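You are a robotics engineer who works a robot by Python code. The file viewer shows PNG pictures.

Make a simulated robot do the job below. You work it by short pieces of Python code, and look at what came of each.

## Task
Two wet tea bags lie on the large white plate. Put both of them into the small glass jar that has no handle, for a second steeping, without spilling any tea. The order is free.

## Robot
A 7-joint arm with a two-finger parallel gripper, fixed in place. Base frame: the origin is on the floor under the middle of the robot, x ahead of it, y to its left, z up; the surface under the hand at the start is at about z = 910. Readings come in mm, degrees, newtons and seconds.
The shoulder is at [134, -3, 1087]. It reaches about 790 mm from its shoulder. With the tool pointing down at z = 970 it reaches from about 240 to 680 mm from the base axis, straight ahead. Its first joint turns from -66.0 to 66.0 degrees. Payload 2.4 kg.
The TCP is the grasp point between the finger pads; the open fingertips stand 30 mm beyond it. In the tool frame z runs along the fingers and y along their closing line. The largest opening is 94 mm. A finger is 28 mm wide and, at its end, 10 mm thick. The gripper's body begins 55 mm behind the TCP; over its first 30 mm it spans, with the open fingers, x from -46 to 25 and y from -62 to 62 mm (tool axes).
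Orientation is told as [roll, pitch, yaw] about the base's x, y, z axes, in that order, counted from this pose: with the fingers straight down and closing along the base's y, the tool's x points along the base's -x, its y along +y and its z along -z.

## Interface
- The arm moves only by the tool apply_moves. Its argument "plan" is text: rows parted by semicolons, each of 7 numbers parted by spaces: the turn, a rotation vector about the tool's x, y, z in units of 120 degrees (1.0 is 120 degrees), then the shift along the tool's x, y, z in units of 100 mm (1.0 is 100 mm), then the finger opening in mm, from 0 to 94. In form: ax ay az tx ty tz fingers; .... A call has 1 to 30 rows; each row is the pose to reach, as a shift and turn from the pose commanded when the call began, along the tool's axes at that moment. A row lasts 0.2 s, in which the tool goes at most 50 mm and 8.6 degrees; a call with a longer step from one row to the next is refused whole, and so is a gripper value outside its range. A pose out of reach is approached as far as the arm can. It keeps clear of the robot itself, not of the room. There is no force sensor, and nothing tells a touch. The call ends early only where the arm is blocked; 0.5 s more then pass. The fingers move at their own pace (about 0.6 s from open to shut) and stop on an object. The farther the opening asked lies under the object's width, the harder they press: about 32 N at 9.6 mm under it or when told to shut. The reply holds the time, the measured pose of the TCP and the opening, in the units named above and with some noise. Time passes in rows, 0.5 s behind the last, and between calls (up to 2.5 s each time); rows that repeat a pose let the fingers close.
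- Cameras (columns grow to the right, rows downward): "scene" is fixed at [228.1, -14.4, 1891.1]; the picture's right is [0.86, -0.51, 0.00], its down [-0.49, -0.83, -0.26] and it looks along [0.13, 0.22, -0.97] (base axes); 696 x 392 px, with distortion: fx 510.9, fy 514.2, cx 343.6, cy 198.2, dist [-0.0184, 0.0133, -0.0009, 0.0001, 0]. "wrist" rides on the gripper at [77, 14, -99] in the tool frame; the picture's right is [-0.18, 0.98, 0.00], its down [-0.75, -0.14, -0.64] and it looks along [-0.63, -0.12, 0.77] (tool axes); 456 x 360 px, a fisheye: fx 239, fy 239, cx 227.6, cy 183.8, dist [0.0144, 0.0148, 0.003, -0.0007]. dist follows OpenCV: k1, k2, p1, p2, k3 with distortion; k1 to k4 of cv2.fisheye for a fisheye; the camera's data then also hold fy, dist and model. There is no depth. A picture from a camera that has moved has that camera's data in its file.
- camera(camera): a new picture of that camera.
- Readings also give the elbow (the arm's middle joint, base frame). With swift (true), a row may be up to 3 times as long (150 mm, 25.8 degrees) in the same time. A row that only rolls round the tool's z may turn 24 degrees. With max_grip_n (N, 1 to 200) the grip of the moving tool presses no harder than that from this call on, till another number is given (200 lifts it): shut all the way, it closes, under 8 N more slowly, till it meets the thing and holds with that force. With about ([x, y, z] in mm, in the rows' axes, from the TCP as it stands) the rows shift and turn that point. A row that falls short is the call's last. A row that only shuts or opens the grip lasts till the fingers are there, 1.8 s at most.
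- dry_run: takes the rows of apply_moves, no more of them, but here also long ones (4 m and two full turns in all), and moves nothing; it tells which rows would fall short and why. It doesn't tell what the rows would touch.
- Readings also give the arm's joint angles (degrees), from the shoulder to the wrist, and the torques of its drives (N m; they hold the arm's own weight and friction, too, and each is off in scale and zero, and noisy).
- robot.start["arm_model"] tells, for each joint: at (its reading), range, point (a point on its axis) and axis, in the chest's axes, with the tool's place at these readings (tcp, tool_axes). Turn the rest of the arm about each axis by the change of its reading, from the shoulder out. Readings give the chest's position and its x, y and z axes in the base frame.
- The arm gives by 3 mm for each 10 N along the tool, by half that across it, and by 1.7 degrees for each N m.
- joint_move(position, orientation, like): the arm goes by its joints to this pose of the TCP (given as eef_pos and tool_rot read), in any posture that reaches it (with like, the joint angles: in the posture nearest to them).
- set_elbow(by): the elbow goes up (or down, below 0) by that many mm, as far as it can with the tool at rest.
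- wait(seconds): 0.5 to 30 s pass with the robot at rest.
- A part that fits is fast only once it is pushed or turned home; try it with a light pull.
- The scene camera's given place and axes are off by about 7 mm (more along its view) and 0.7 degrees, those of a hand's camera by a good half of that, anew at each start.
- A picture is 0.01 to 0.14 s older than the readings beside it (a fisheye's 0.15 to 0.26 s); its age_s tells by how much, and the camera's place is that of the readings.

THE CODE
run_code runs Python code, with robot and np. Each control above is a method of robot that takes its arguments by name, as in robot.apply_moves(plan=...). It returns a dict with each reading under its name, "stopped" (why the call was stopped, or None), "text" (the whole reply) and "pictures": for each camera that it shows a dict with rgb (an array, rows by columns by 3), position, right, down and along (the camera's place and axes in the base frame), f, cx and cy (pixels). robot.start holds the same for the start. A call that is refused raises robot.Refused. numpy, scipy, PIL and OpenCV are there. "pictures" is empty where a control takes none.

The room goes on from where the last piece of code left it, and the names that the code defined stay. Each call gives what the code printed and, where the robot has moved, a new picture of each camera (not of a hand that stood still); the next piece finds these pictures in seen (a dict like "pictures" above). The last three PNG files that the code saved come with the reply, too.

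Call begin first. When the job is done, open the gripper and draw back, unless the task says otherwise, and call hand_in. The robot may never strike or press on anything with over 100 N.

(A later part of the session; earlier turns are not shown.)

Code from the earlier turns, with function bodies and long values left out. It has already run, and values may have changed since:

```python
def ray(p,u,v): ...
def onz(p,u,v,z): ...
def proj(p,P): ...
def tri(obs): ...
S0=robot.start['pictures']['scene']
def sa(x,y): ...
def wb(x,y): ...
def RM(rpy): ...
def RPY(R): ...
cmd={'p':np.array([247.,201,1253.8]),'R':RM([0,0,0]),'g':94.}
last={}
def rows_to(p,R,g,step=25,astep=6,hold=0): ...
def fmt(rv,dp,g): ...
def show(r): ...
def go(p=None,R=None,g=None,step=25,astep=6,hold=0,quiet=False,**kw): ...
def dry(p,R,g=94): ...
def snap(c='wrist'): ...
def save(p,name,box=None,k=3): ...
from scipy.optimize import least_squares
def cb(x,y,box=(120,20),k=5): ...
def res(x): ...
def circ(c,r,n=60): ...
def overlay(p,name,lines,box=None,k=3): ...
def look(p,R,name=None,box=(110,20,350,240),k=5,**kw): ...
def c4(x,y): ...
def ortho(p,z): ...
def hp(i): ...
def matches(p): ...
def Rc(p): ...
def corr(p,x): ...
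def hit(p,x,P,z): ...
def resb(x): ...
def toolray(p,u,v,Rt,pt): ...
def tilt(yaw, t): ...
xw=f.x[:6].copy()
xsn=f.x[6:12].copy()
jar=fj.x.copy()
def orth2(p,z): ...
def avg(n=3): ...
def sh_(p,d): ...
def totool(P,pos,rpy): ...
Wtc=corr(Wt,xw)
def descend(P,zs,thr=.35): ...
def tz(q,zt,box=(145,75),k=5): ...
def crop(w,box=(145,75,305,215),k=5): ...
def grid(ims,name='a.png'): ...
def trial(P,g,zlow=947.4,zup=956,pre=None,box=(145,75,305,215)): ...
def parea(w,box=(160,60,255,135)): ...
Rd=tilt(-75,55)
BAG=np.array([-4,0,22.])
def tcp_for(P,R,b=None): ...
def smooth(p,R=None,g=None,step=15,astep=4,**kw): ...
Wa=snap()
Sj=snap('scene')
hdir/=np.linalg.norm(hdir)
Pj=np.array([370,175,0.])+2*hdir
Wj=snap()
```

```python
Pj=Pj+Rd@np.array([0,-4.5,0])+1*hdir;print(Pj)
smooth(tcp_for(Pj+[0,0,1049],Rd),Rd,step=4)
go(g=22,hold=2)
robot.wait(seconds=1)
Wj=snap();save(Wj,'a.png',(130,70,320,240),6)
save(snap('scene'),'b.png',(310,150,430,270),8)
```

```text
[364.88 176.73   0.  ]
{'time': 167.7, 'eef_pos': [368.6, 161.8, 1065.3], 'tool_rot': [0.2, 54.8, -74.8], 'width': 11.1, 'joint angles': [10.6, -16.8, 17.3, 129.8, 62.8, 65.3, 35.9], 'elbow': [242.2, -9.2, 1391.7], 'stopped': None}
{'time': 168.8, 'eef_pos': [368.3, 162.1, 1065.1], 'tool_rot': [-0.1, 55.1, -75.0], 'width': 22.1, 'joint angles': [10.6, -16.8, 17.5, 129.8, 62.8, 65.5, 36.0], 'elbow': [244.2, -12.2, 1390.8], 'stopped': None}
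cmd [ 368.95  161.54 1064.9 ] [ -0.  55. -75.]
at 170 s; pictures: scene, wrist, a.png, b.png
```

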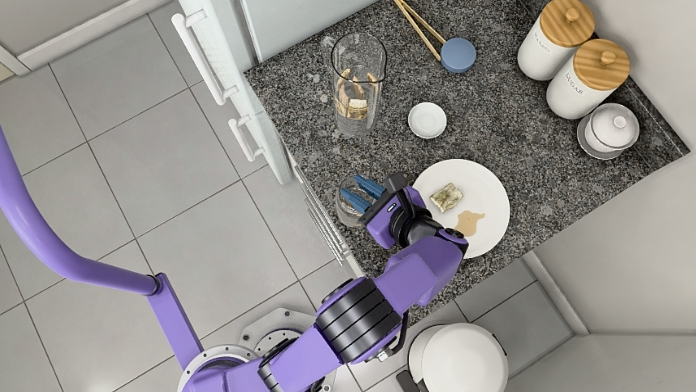

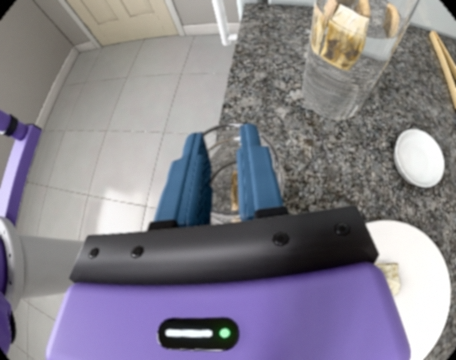

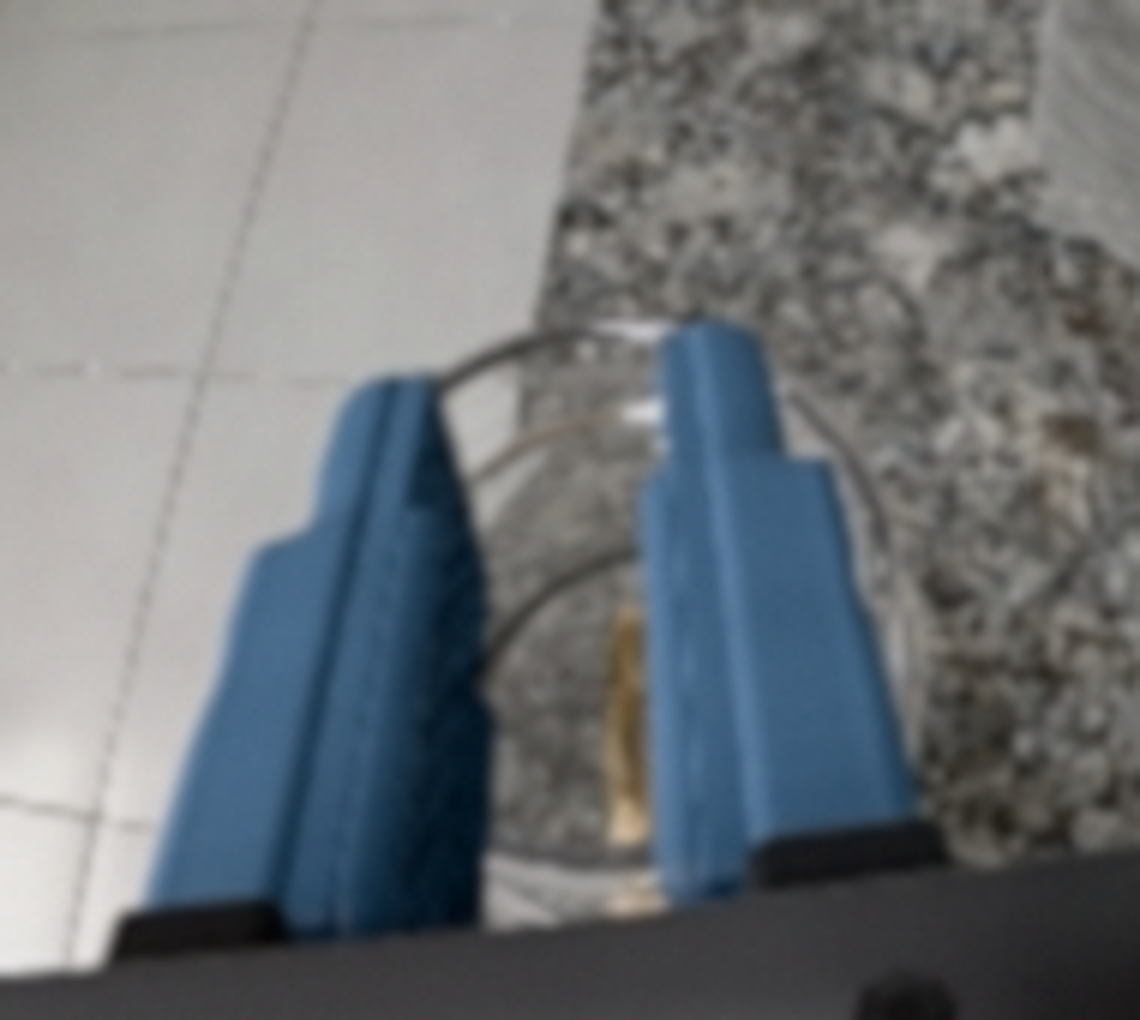

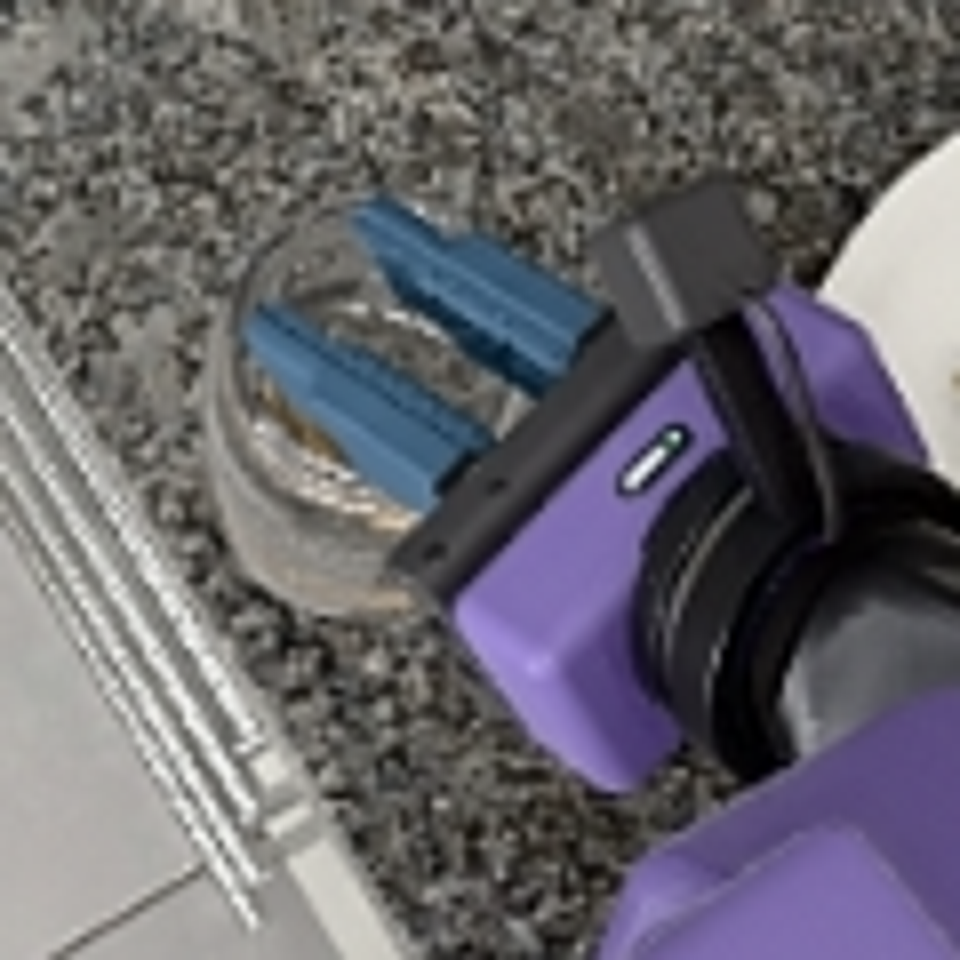

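```python
smooth(tcp_for(Pj+[0,0,1078],Rd),Rd,step=8)
go(g=80,hold=3,max_grip_n=200)
robot.wait(seconds=.5)
Wj2=snap();save(Wj2,'a.png',(130,70,320,240),6);pj2=avg(2)
smooth(tcp_for(Pj+[0,0,1100],Rd),Rd,step=10)
smooth(tcp_for([510,80,1100],Rd),Rd,step=25)
yaw1=3
smooth([528,99,1020],RM([0,0,yaw1]),step=25,astep=5)
go([528,99,975],g=54,step=10,hold=3,max_grip_n=1)
Wa=snap();save(Wa,'b.png',(110,20,350,240),5);pa=avg(2);print(pa)
```

```text
{'time': 171.3, 'eef_pos': [368.4, 161.6, 1093.2], 'tool_rot': [-0.1, 55.1, -75.1], 'width': 22.1, 'joint angles': [10.6, -16.8, 12.8, 128.1, 60.4, 68.6, 42.1], 'elbow': [221.9, -12.7, 1399.4], 'stopped': None}
{'time': 173.1, 'eef_pos': [368.4, 161.6, 1093.4], 'tool_rot': [-0.1, 55.1, -75.0], 'width': 80.1, 'joint angles': [10.6, -16.8, 12.8, 128.0, 60.4, 68.6, 42.1], 'elbow': [221.9, -12.7, 1399.4], 'stopped': None}
cmd [ 368.95  161.54 1093.9 ] [ -0.  55. -75.]
{'time': 175.9, 'eef_pos': [367.2, 162.5, 1115.0], 'tool_rot': [-0.1, 55.1, -75.0], 'width': 80.1, 'joint angles': [10.6, -16.7, 9.5, 126.4, 58.8, 71.1, 46.7], 'elbow': [203.3, -15.5, 1403.5], 'stopped': None}
{'time': 178.6, 'eef_pos': [512.9, 65.8, 1115.0], 'tool_rot': [-0.1, 55.1, -75.1], 'width': 80.1, 'joint angles': [16.2, -9.0, 34.5, 86.5, 49.3, 88.4, 52.6], 'elbow': [313.7, -61.4, 1348.3], 'stopped': None}
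{'time': 184.6, 'eef_pos': [527.2, 99.0, 1019.2], 'tool_rot': [0.0, 0.2, 3.0], 'width': 80.1, 'joint angles': [9.5, -26.5, 32.6, 92.9, 0.1, 54.6, 14.0], 'elbow': [302.2, 31.1, 1352.2], 'stopped': None}
{'time': 186.6, 'eef_pos': [525.9, 98.0, 974.9], 'tool_rot': [-0.1, 0.3, 3.0], 'width': 59.8, 'joint angles': [9.7, -26.7, 37.3, 95.4, 0.1, 47.5, 14.0], 'elbow': [325.0, 33.5, 1338.0], 'stopped': None}
cmd [528.  99. 975.] [0. 0. 3.]
(array([525.9 ,  98.  , 974.85]), array([-0.42,  0.06, -8.45, -3.04, -0.04,  0.  , -0.05]), array([-0.1,  0.3,  3. ]))
at 188 s; pictures: scene, wrist, a.png, b.png
```

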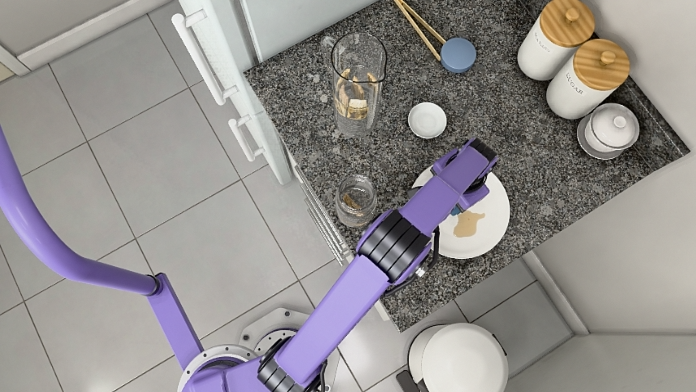

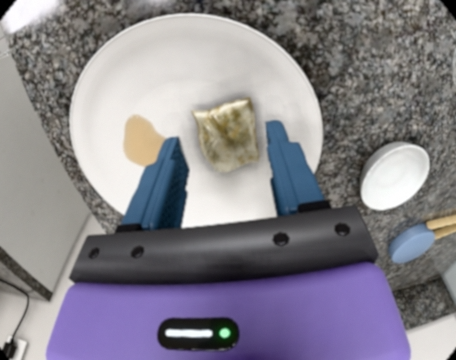

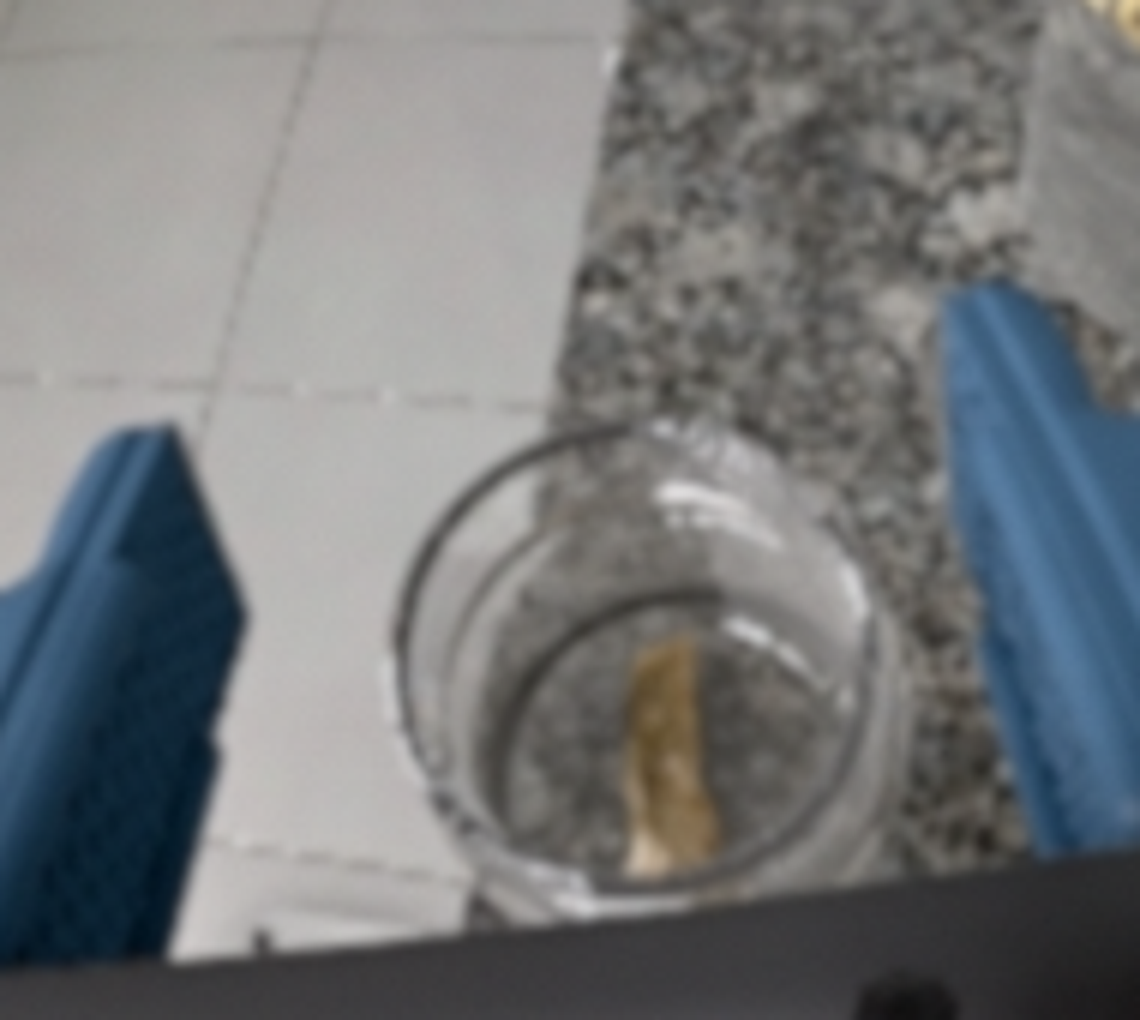

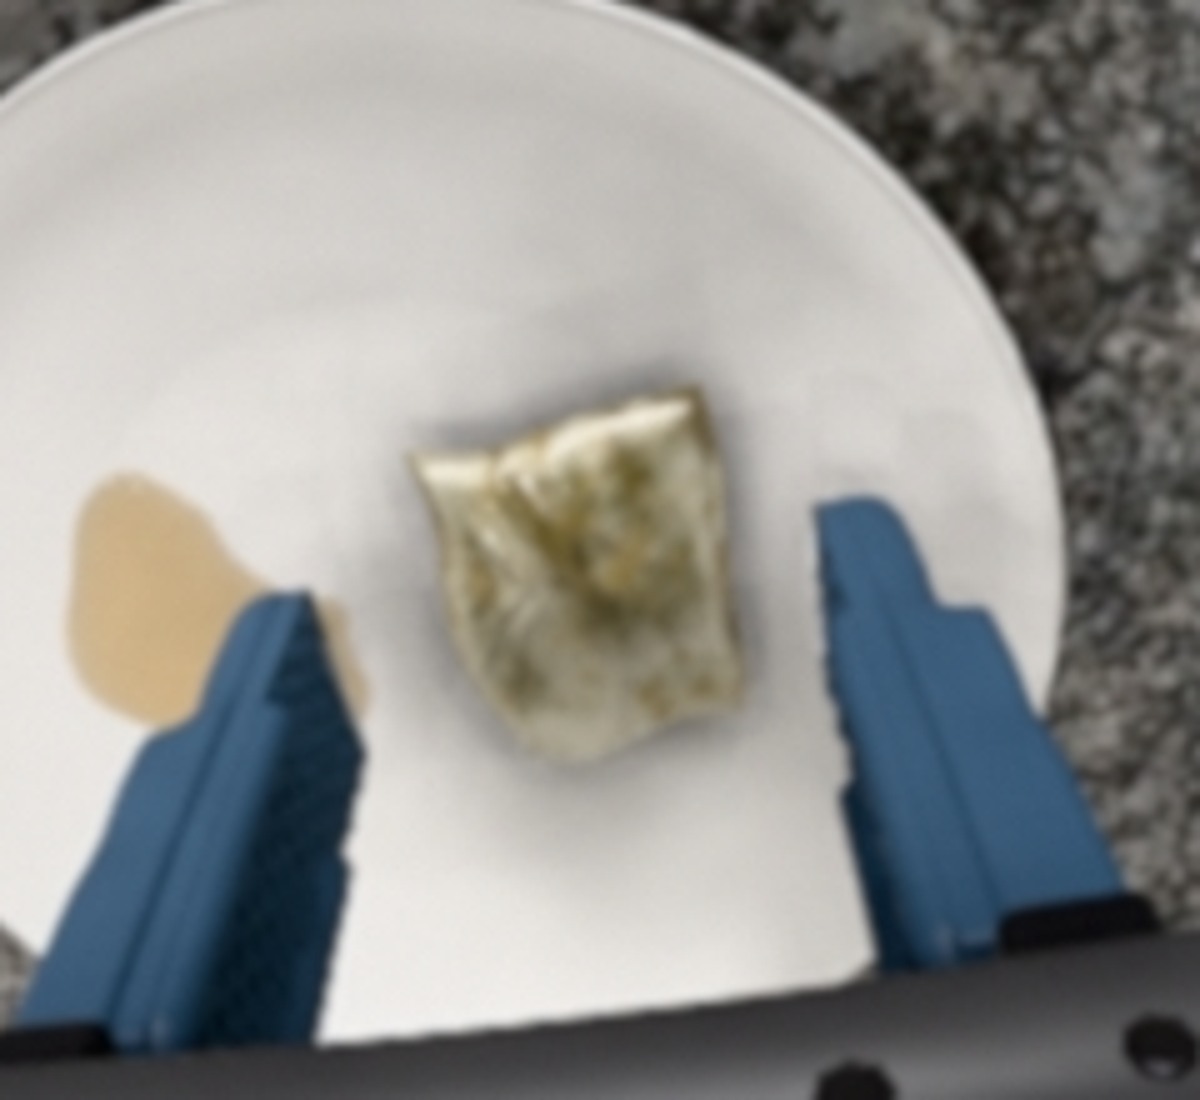

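```python
# rim in the drop posture
Wq=dict(Wtc);Rq=RM(pj2[2]);Wq['position']=pj2[0]+Rq@Wtc['position'];Wq['right'],Wq['down'],Wq['along']=(Rq@Rc(Wtc)).T
rim=[(Wq,[cb(*q,(130,70),6) for q in [(402,650),(425,570),(480,495),(560,445),(640,428),(872,640),(855,740),(800,820),(720,870),(620,887),(445,800),(410,725)]])]
fj=least_squares(lambda x:res([x[0],x[1],1035.4,x[2]]),[365,175,32]);print(fj.x,fj.fun)
for n,q in [('A',(410,455)),('B',(700,385)),('C',(744,708)),('D',(575,764)),('l1',(440,560)),('l2',(465,660)),('r1',(727,520)),('r2',(733,620))]:
    o,d=ray(Wtc,*c4(*q));zz=974.9-920.5;print(n,o+d*(zz-o[2])/d[2])
```

```text
[364.76 176.98  31.72] [ 0.01 -0.24 -0.14  0.06  0.32 -0.21 -0.04  0.08  0.01  0.    0.23 -0.07]
A [ 19.86 -20.44  54.4 ]
B [22.55 21.08 54.4 ]
C [-31.87  20.76  54.4 ]
D [-38.    -7.94  54.4 ]
l1 [  2.68 -20.37  54.4 ]
l2 [-15.02 -20.89  54.4 ]
r1 [ 1.43 22.06 54.4 ]
r2 [-15.43  20.89  54.4 ]
at 188 s; pictures: none, as the robot has not moved
```

```python
G1p=np.array([530.,99.3,0])
go(G1p+[0,0,965],g=51,step=5,hold=2)
zt=descend(G1p,(958,953,950,949,948,947,946))
Wa=snap();save(Wa,'a.png',(110,20,350,240),5)
```

```text
{'time': 188.6, 'eef_pos': [528.0, 99.1, 964.2], 'tool_rot': [-0.1, 0.3, 3.0], 'width': 49.6, 'joint angles': [9.5, -26.5, 39.1, 94.9, 0.1, 46.3, 13.9], 'elbow': [328.5, 37.1, 1331.1], 'stopped': None}
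cmd [530.   99.3 965. ] [0. 0. 3.]
958 [529.2  99.8 956.7] [-0.45  0.04 -8.63 -2.92 -0.04  0.   -0.04]
953 [530.   100.   952.25] [-0.42  0.09 -8.77 -2.93 -0.05  0.01 -0.04]
950 [529.   100.6  948.65] [-0.47  0.08 -8.74 -2.87 -0.04  0.01 -0.05]
949 [528.8  100.6  948.15] [-0.43  0.07 -8.76 -2.88 -0.04  0.   -0.04]
948 [529.7 100.5 947.6] [-0.46  0.04 -8.75 -2.86 -0.04  0.01 -0.05]
947 [529.9  99.9 945.3] [-0.43  0.06 -8.39 -2.69 -0.05 -0.01 -0.06]
touch
at 198 s; pictures: scene, wrist, a.png
```

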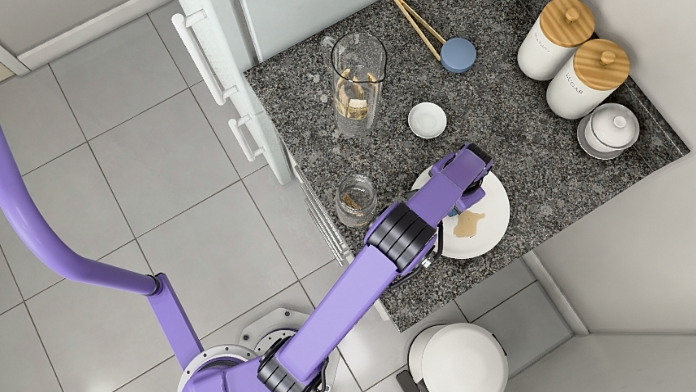

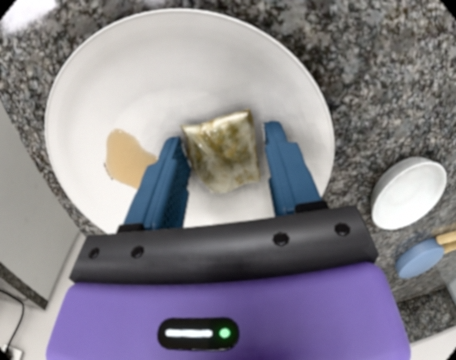

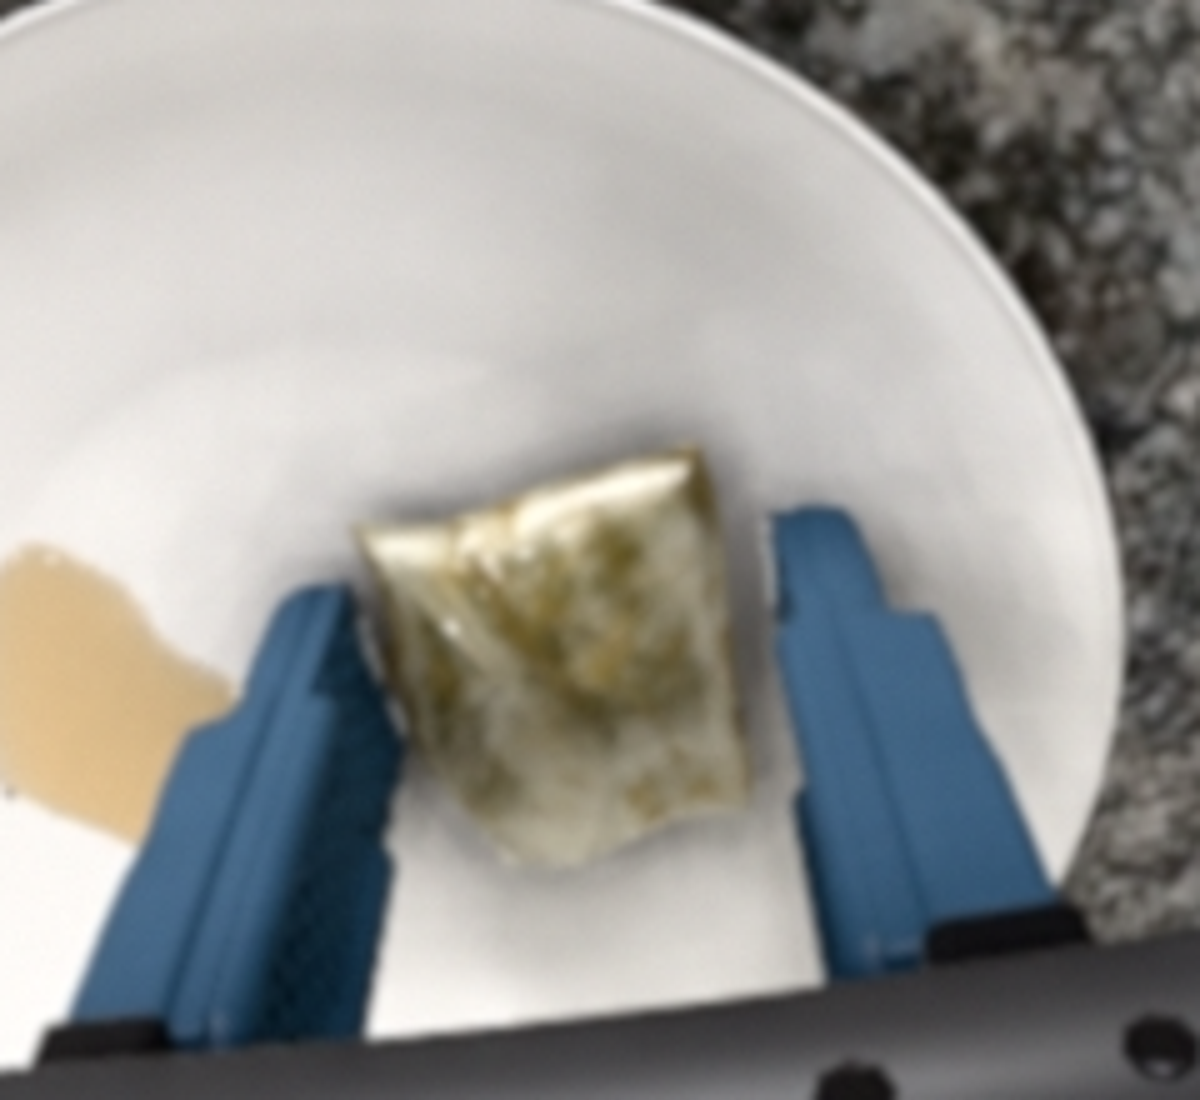

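```python
G1p=G1p+[0,-1.7,0]
go(G1p+[0,0,947.8],quiet=True)
r=go(g=45,max_grip_n=1,quiet=True);print(r['width'],robot.wait(seconds=.5)['width'])
trial(G1p,40,zlow=947.8,zup=955,box=(145,80,305,220))
```

```text
43.1 43.1
37.7 [42.3, 41.8]
{'time': 205.6, 'eef_pos': [528.3, 98.0, 954.4], 'tool_rot': [-0.1, 0.2, 3.0], 'width': 39.2, 'joint angles': [9.5, -26.3, 40.1, 95.3, 0.1, 44.7, 13.7], 'elbow': [330.0, 40.1, 1326.4], 'stopped': None}
cmd [530.   97.6 955. ] [0. 0. 3.]
39.2
at 208 s; pictures: scene, wrist, a.png
```

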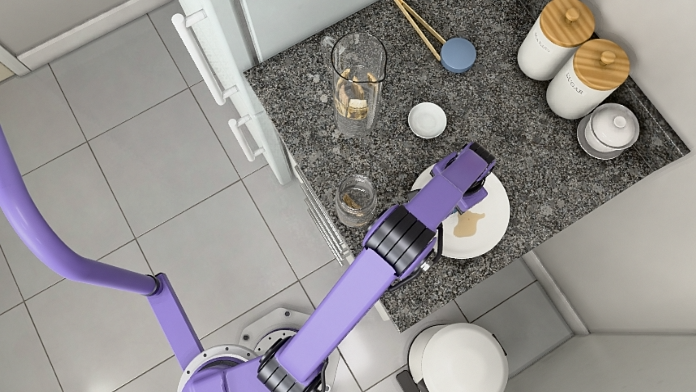

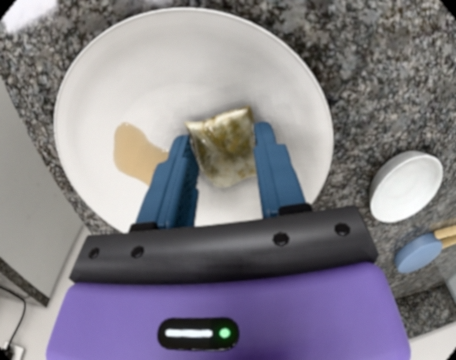

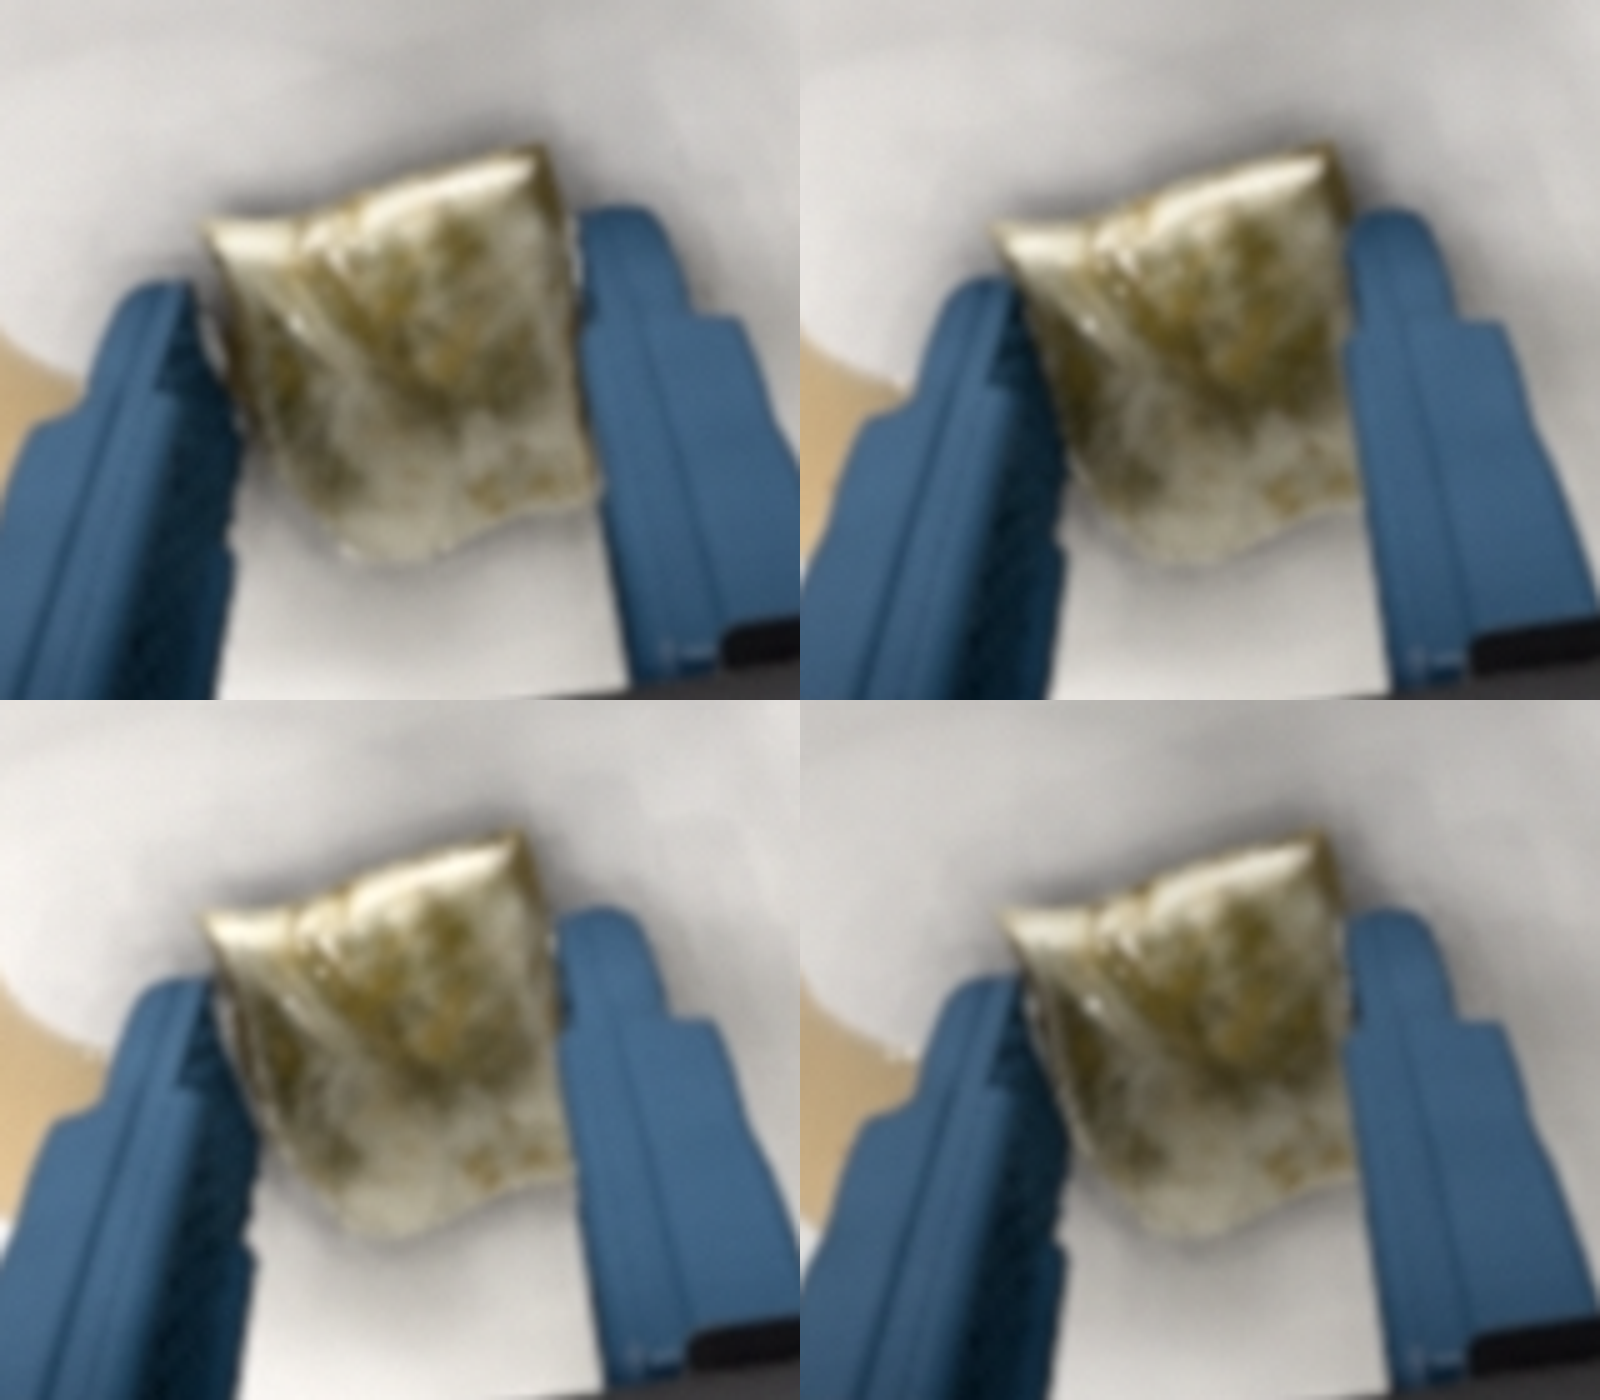

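```python
def trial(P,g,zlow=947.4,zup=956,pre=None,box=(145,75,305,215)):
    ims=[]
    if pre: go(g=pre,quiet=True);robot.wait(seconds=.5)
    go(P+[0,0,zlow],step=3,quiet=True)
    ims.append(crop(snap(),box))
    r=go(g=g,max_grip_n=1,quiet=True);print(r['width'],[robot.wait(seconds=.5)['width'] for i in range(4)])
    ims.append(crop(snap(),box))
    r=go(P+[0,0,zup],step=2)
    ims.append(crop(snap(),box))
    q=robot.wait(seconds=2);print(q['width'])
    ims.append(crop(snap(),box))
    grid(ims)
trial(G1p,36.5,zlow=947.8,zup=955,pre=44,box=(145,80,305,220))
```

```text
34.3 [34.3, 39.5, 38.4, 35.3]
{'time': 214.3, 'eef_pos': [530.1, 98.6, 954.8], 'tool_rot': [-0.1, 0.2, 3.0], 'width': 35.3, 'joint angles': [9.4, -26.2, 40.2, 95.2, 0.1, 44.7, 13.8], 'elbow': [328.9, 35.7, 1325.6], 'stopped': None}
cmd [530.   97.6 955. ] [0. 0. 3.]
36.3
at 216 s; pictures: scene, wrist, a.png
```

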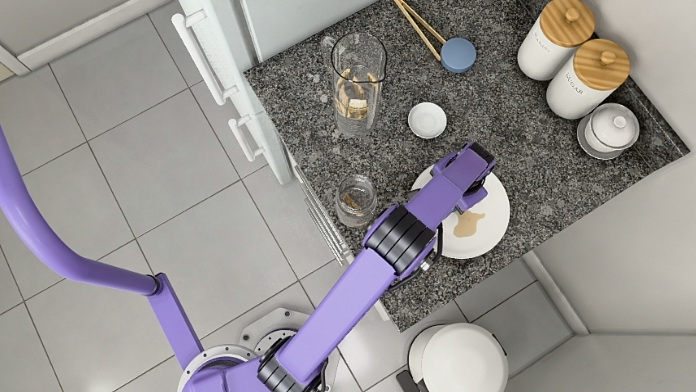

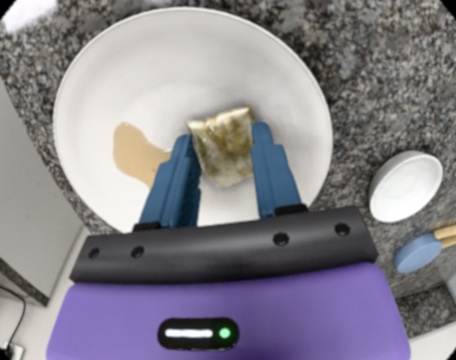

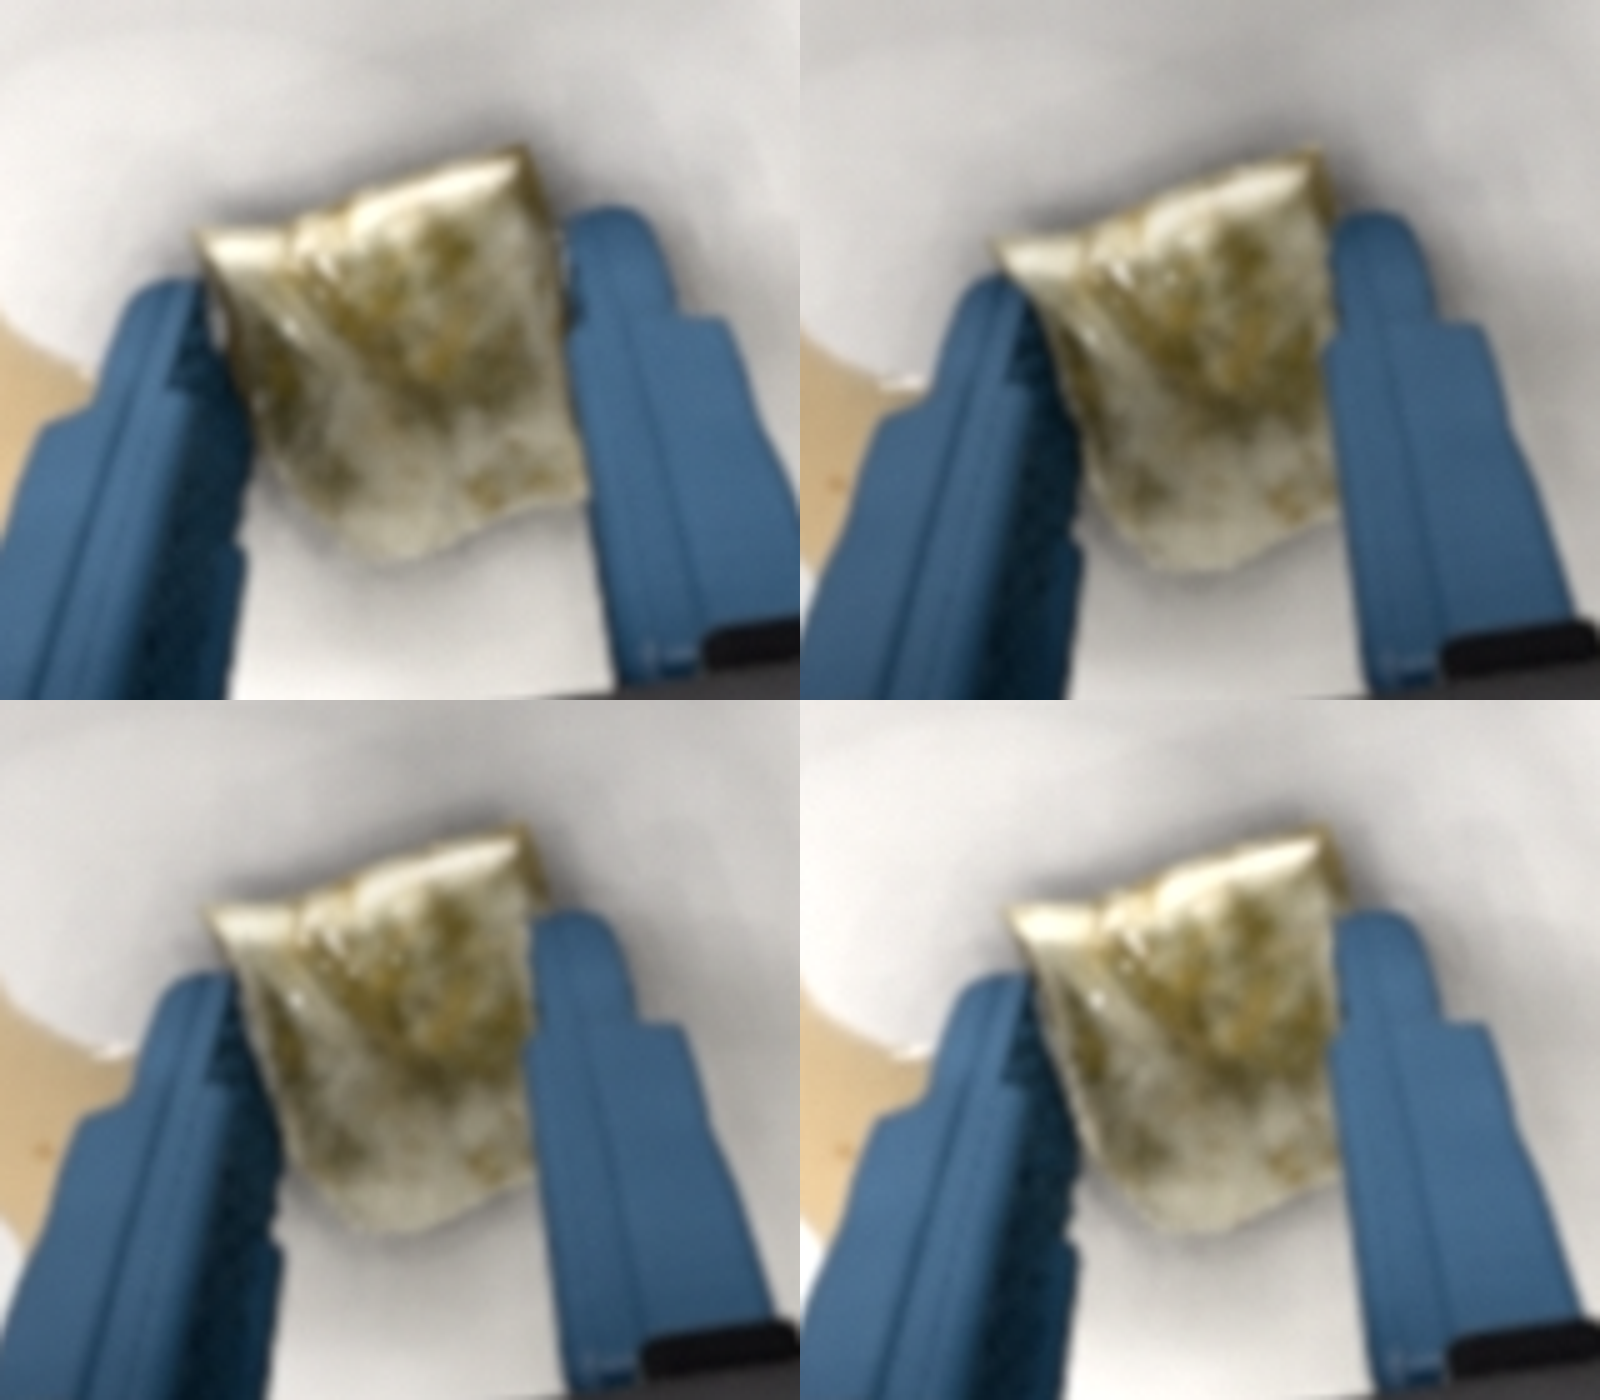

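```python
def settle(nmax=20):
    ws=[]
    for i in range(nmax):
        ws.append(robot.wait(seconds=.5)['width'])
        if len(ws)>=5 and np.ptp(ws[-5:])<.25: break
    print(ws)
def trial(P,g,zlow=947.4,zup=956,pre=None,box=(145,75,305,215)):
    ims=[]
    if pre: go(g=pre,quiet=True);robot.wait(seconds=.5)
    go(P+[0,0,zlow],step=3,quiet=True);print(avg(1))
    ims.append(crop(snap(),box))
    r=go(g=g,max_grip_n=1,quiet=True);print(r['width']);settle()
    ims.append(crop(snap(),box))
    r=go(P+[0,0,zup],step=2)
    ims.append(crop(snap(),box))
    q=robot.wait(seconds=2);print(q['width'])
    ims.append(crop(snap(),box))
    grid(ims)
trial(G1p,32.5,zlow=947.2,zup=955,pre=44,box=(145,80,305,220))
```

```text
(array([530. ,  96.9, 947.3]), array([-0.45,  0.09, -8.9 , -2.89, -0.06,  0.01, -0.03]), array([-0.1,  0.2,  3. ]))
31.3
[35.1, 32.3, 34.4, 33.6, 30.2, 32.5, 32.5, 32.5, 32.5, 32.5]
{'time': 226.8, 'eef_pos': [529.9, 98.3, 953.7], 'tool_rot': [-0.1, 0.2, 3.0], 'width': 32.5, 'joint angles': [9.4, -26.2, 40.1, 95.3, 0.1, 44.6, 13.7], 'elbow': [332.7, 36.0, 1327.5], 'stopped': None}
cmd [530.   97.6 955. ] [0. 0. 3.]
32.5
at 229 s; pictures: scene, wrist, a.png
```

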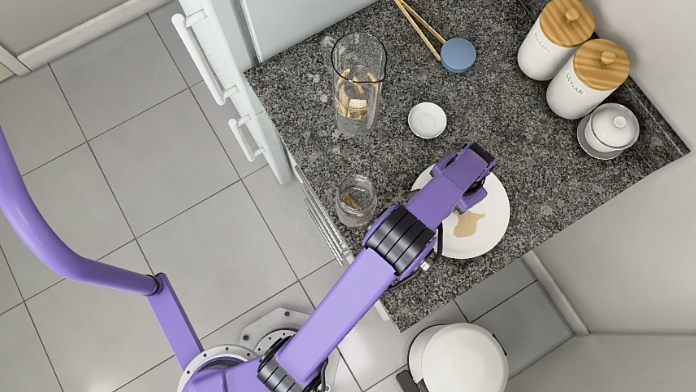

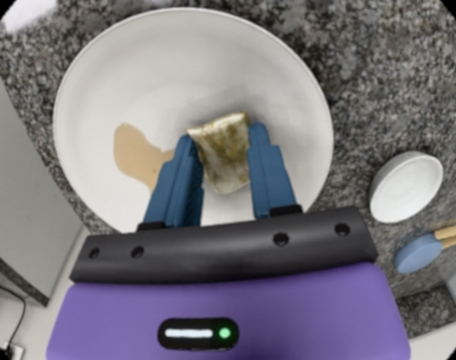

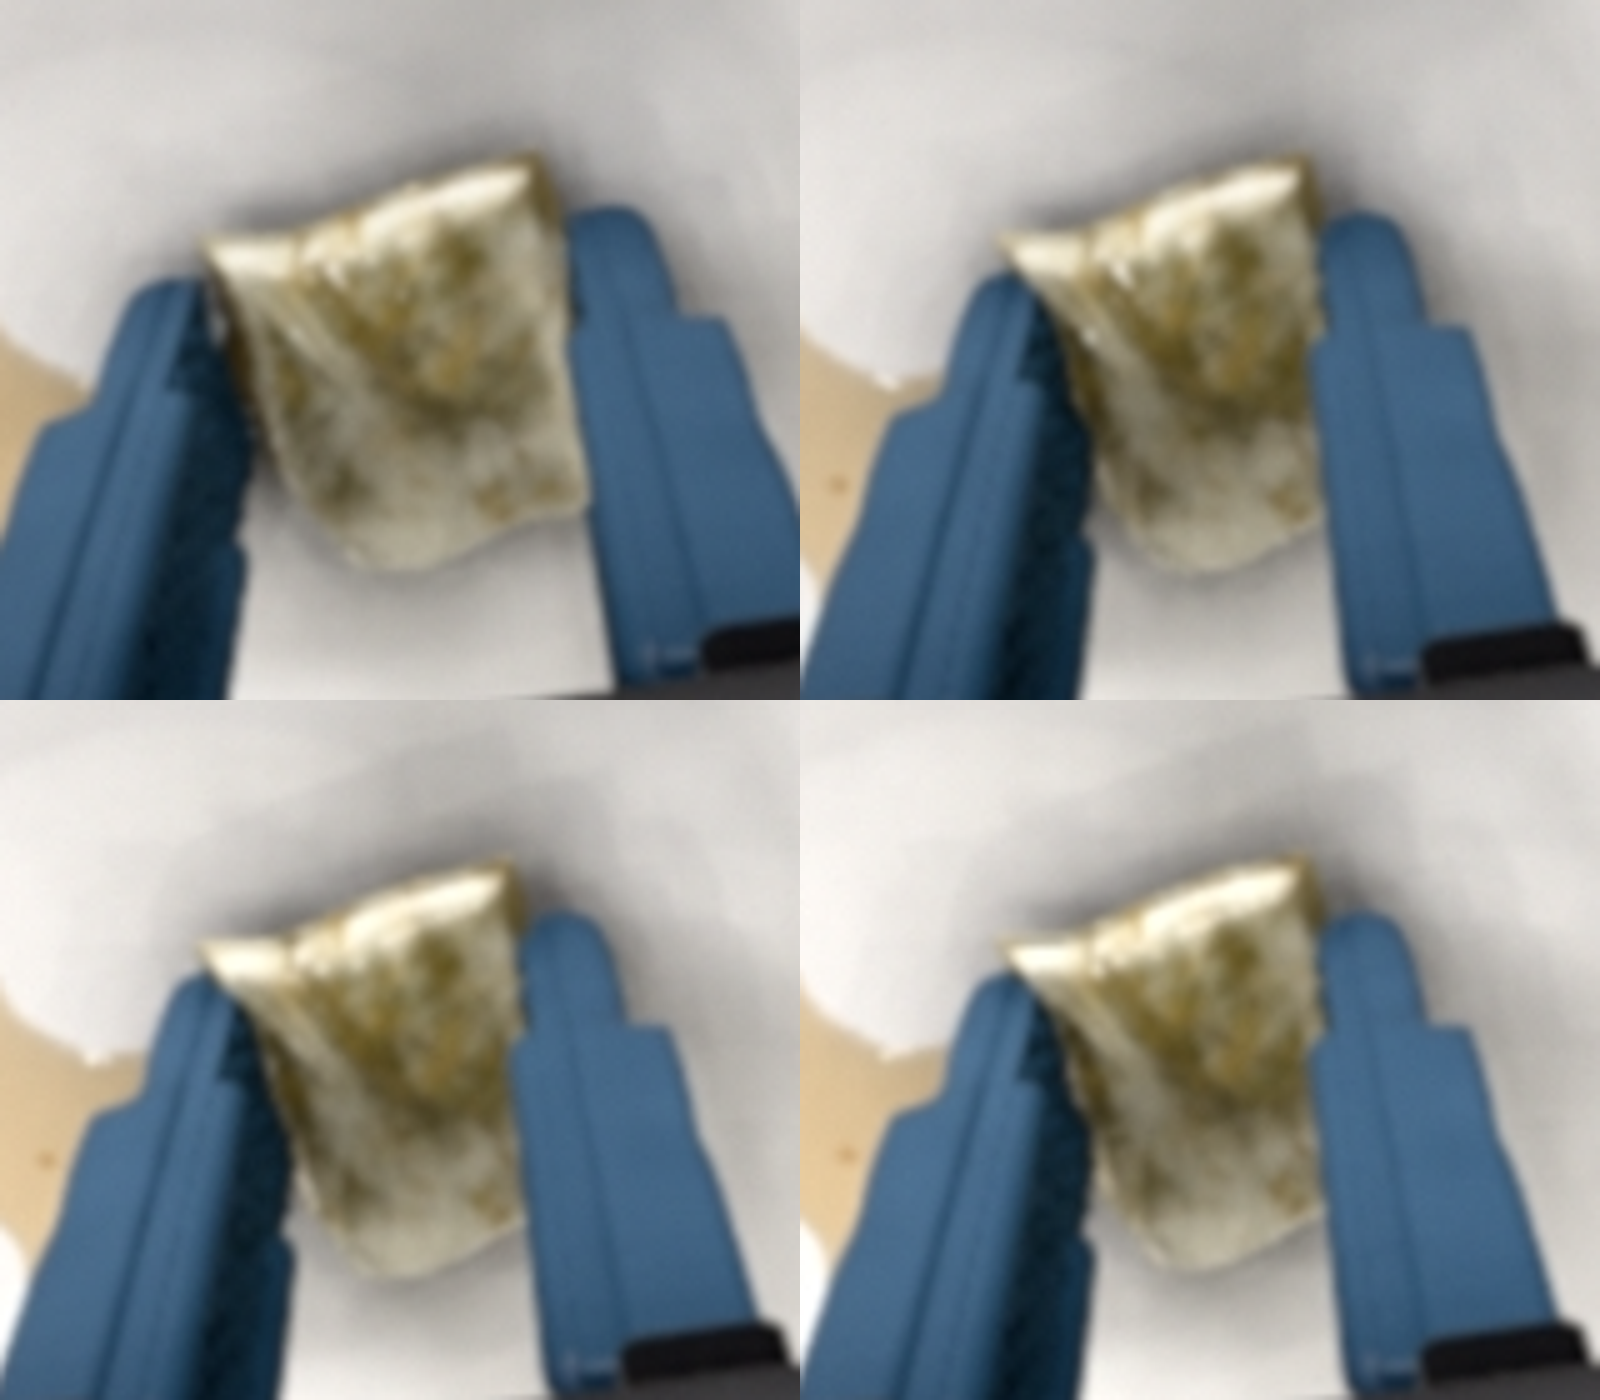

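```python
smooth(G1p+[0,0,985],step=6)
ims=[crop(snap(),(145,60,305,200))]
for t in (2,4,4):
    q=robot.wait(seconds=t);print(q['width']);ims.append(crop(snap(),(145,60,305,200)))
grid(ims)
```

```text
{'time': 233.4, 'eef_pos': [529.2, 98.1, 983.1], 'tool_rot': [0.0, 0.1, 3.0], 'width': 32.5, 'joint angles': [9.0, -25.8, 36.6, 94.4, 0.1, 49.1, 13.6], 'elbow': [318.8, 32.6, 1338.9], 'stopped': None}
32.5
32.5
32.5
at 244 s; pictures: scene, wrist, a.png
```

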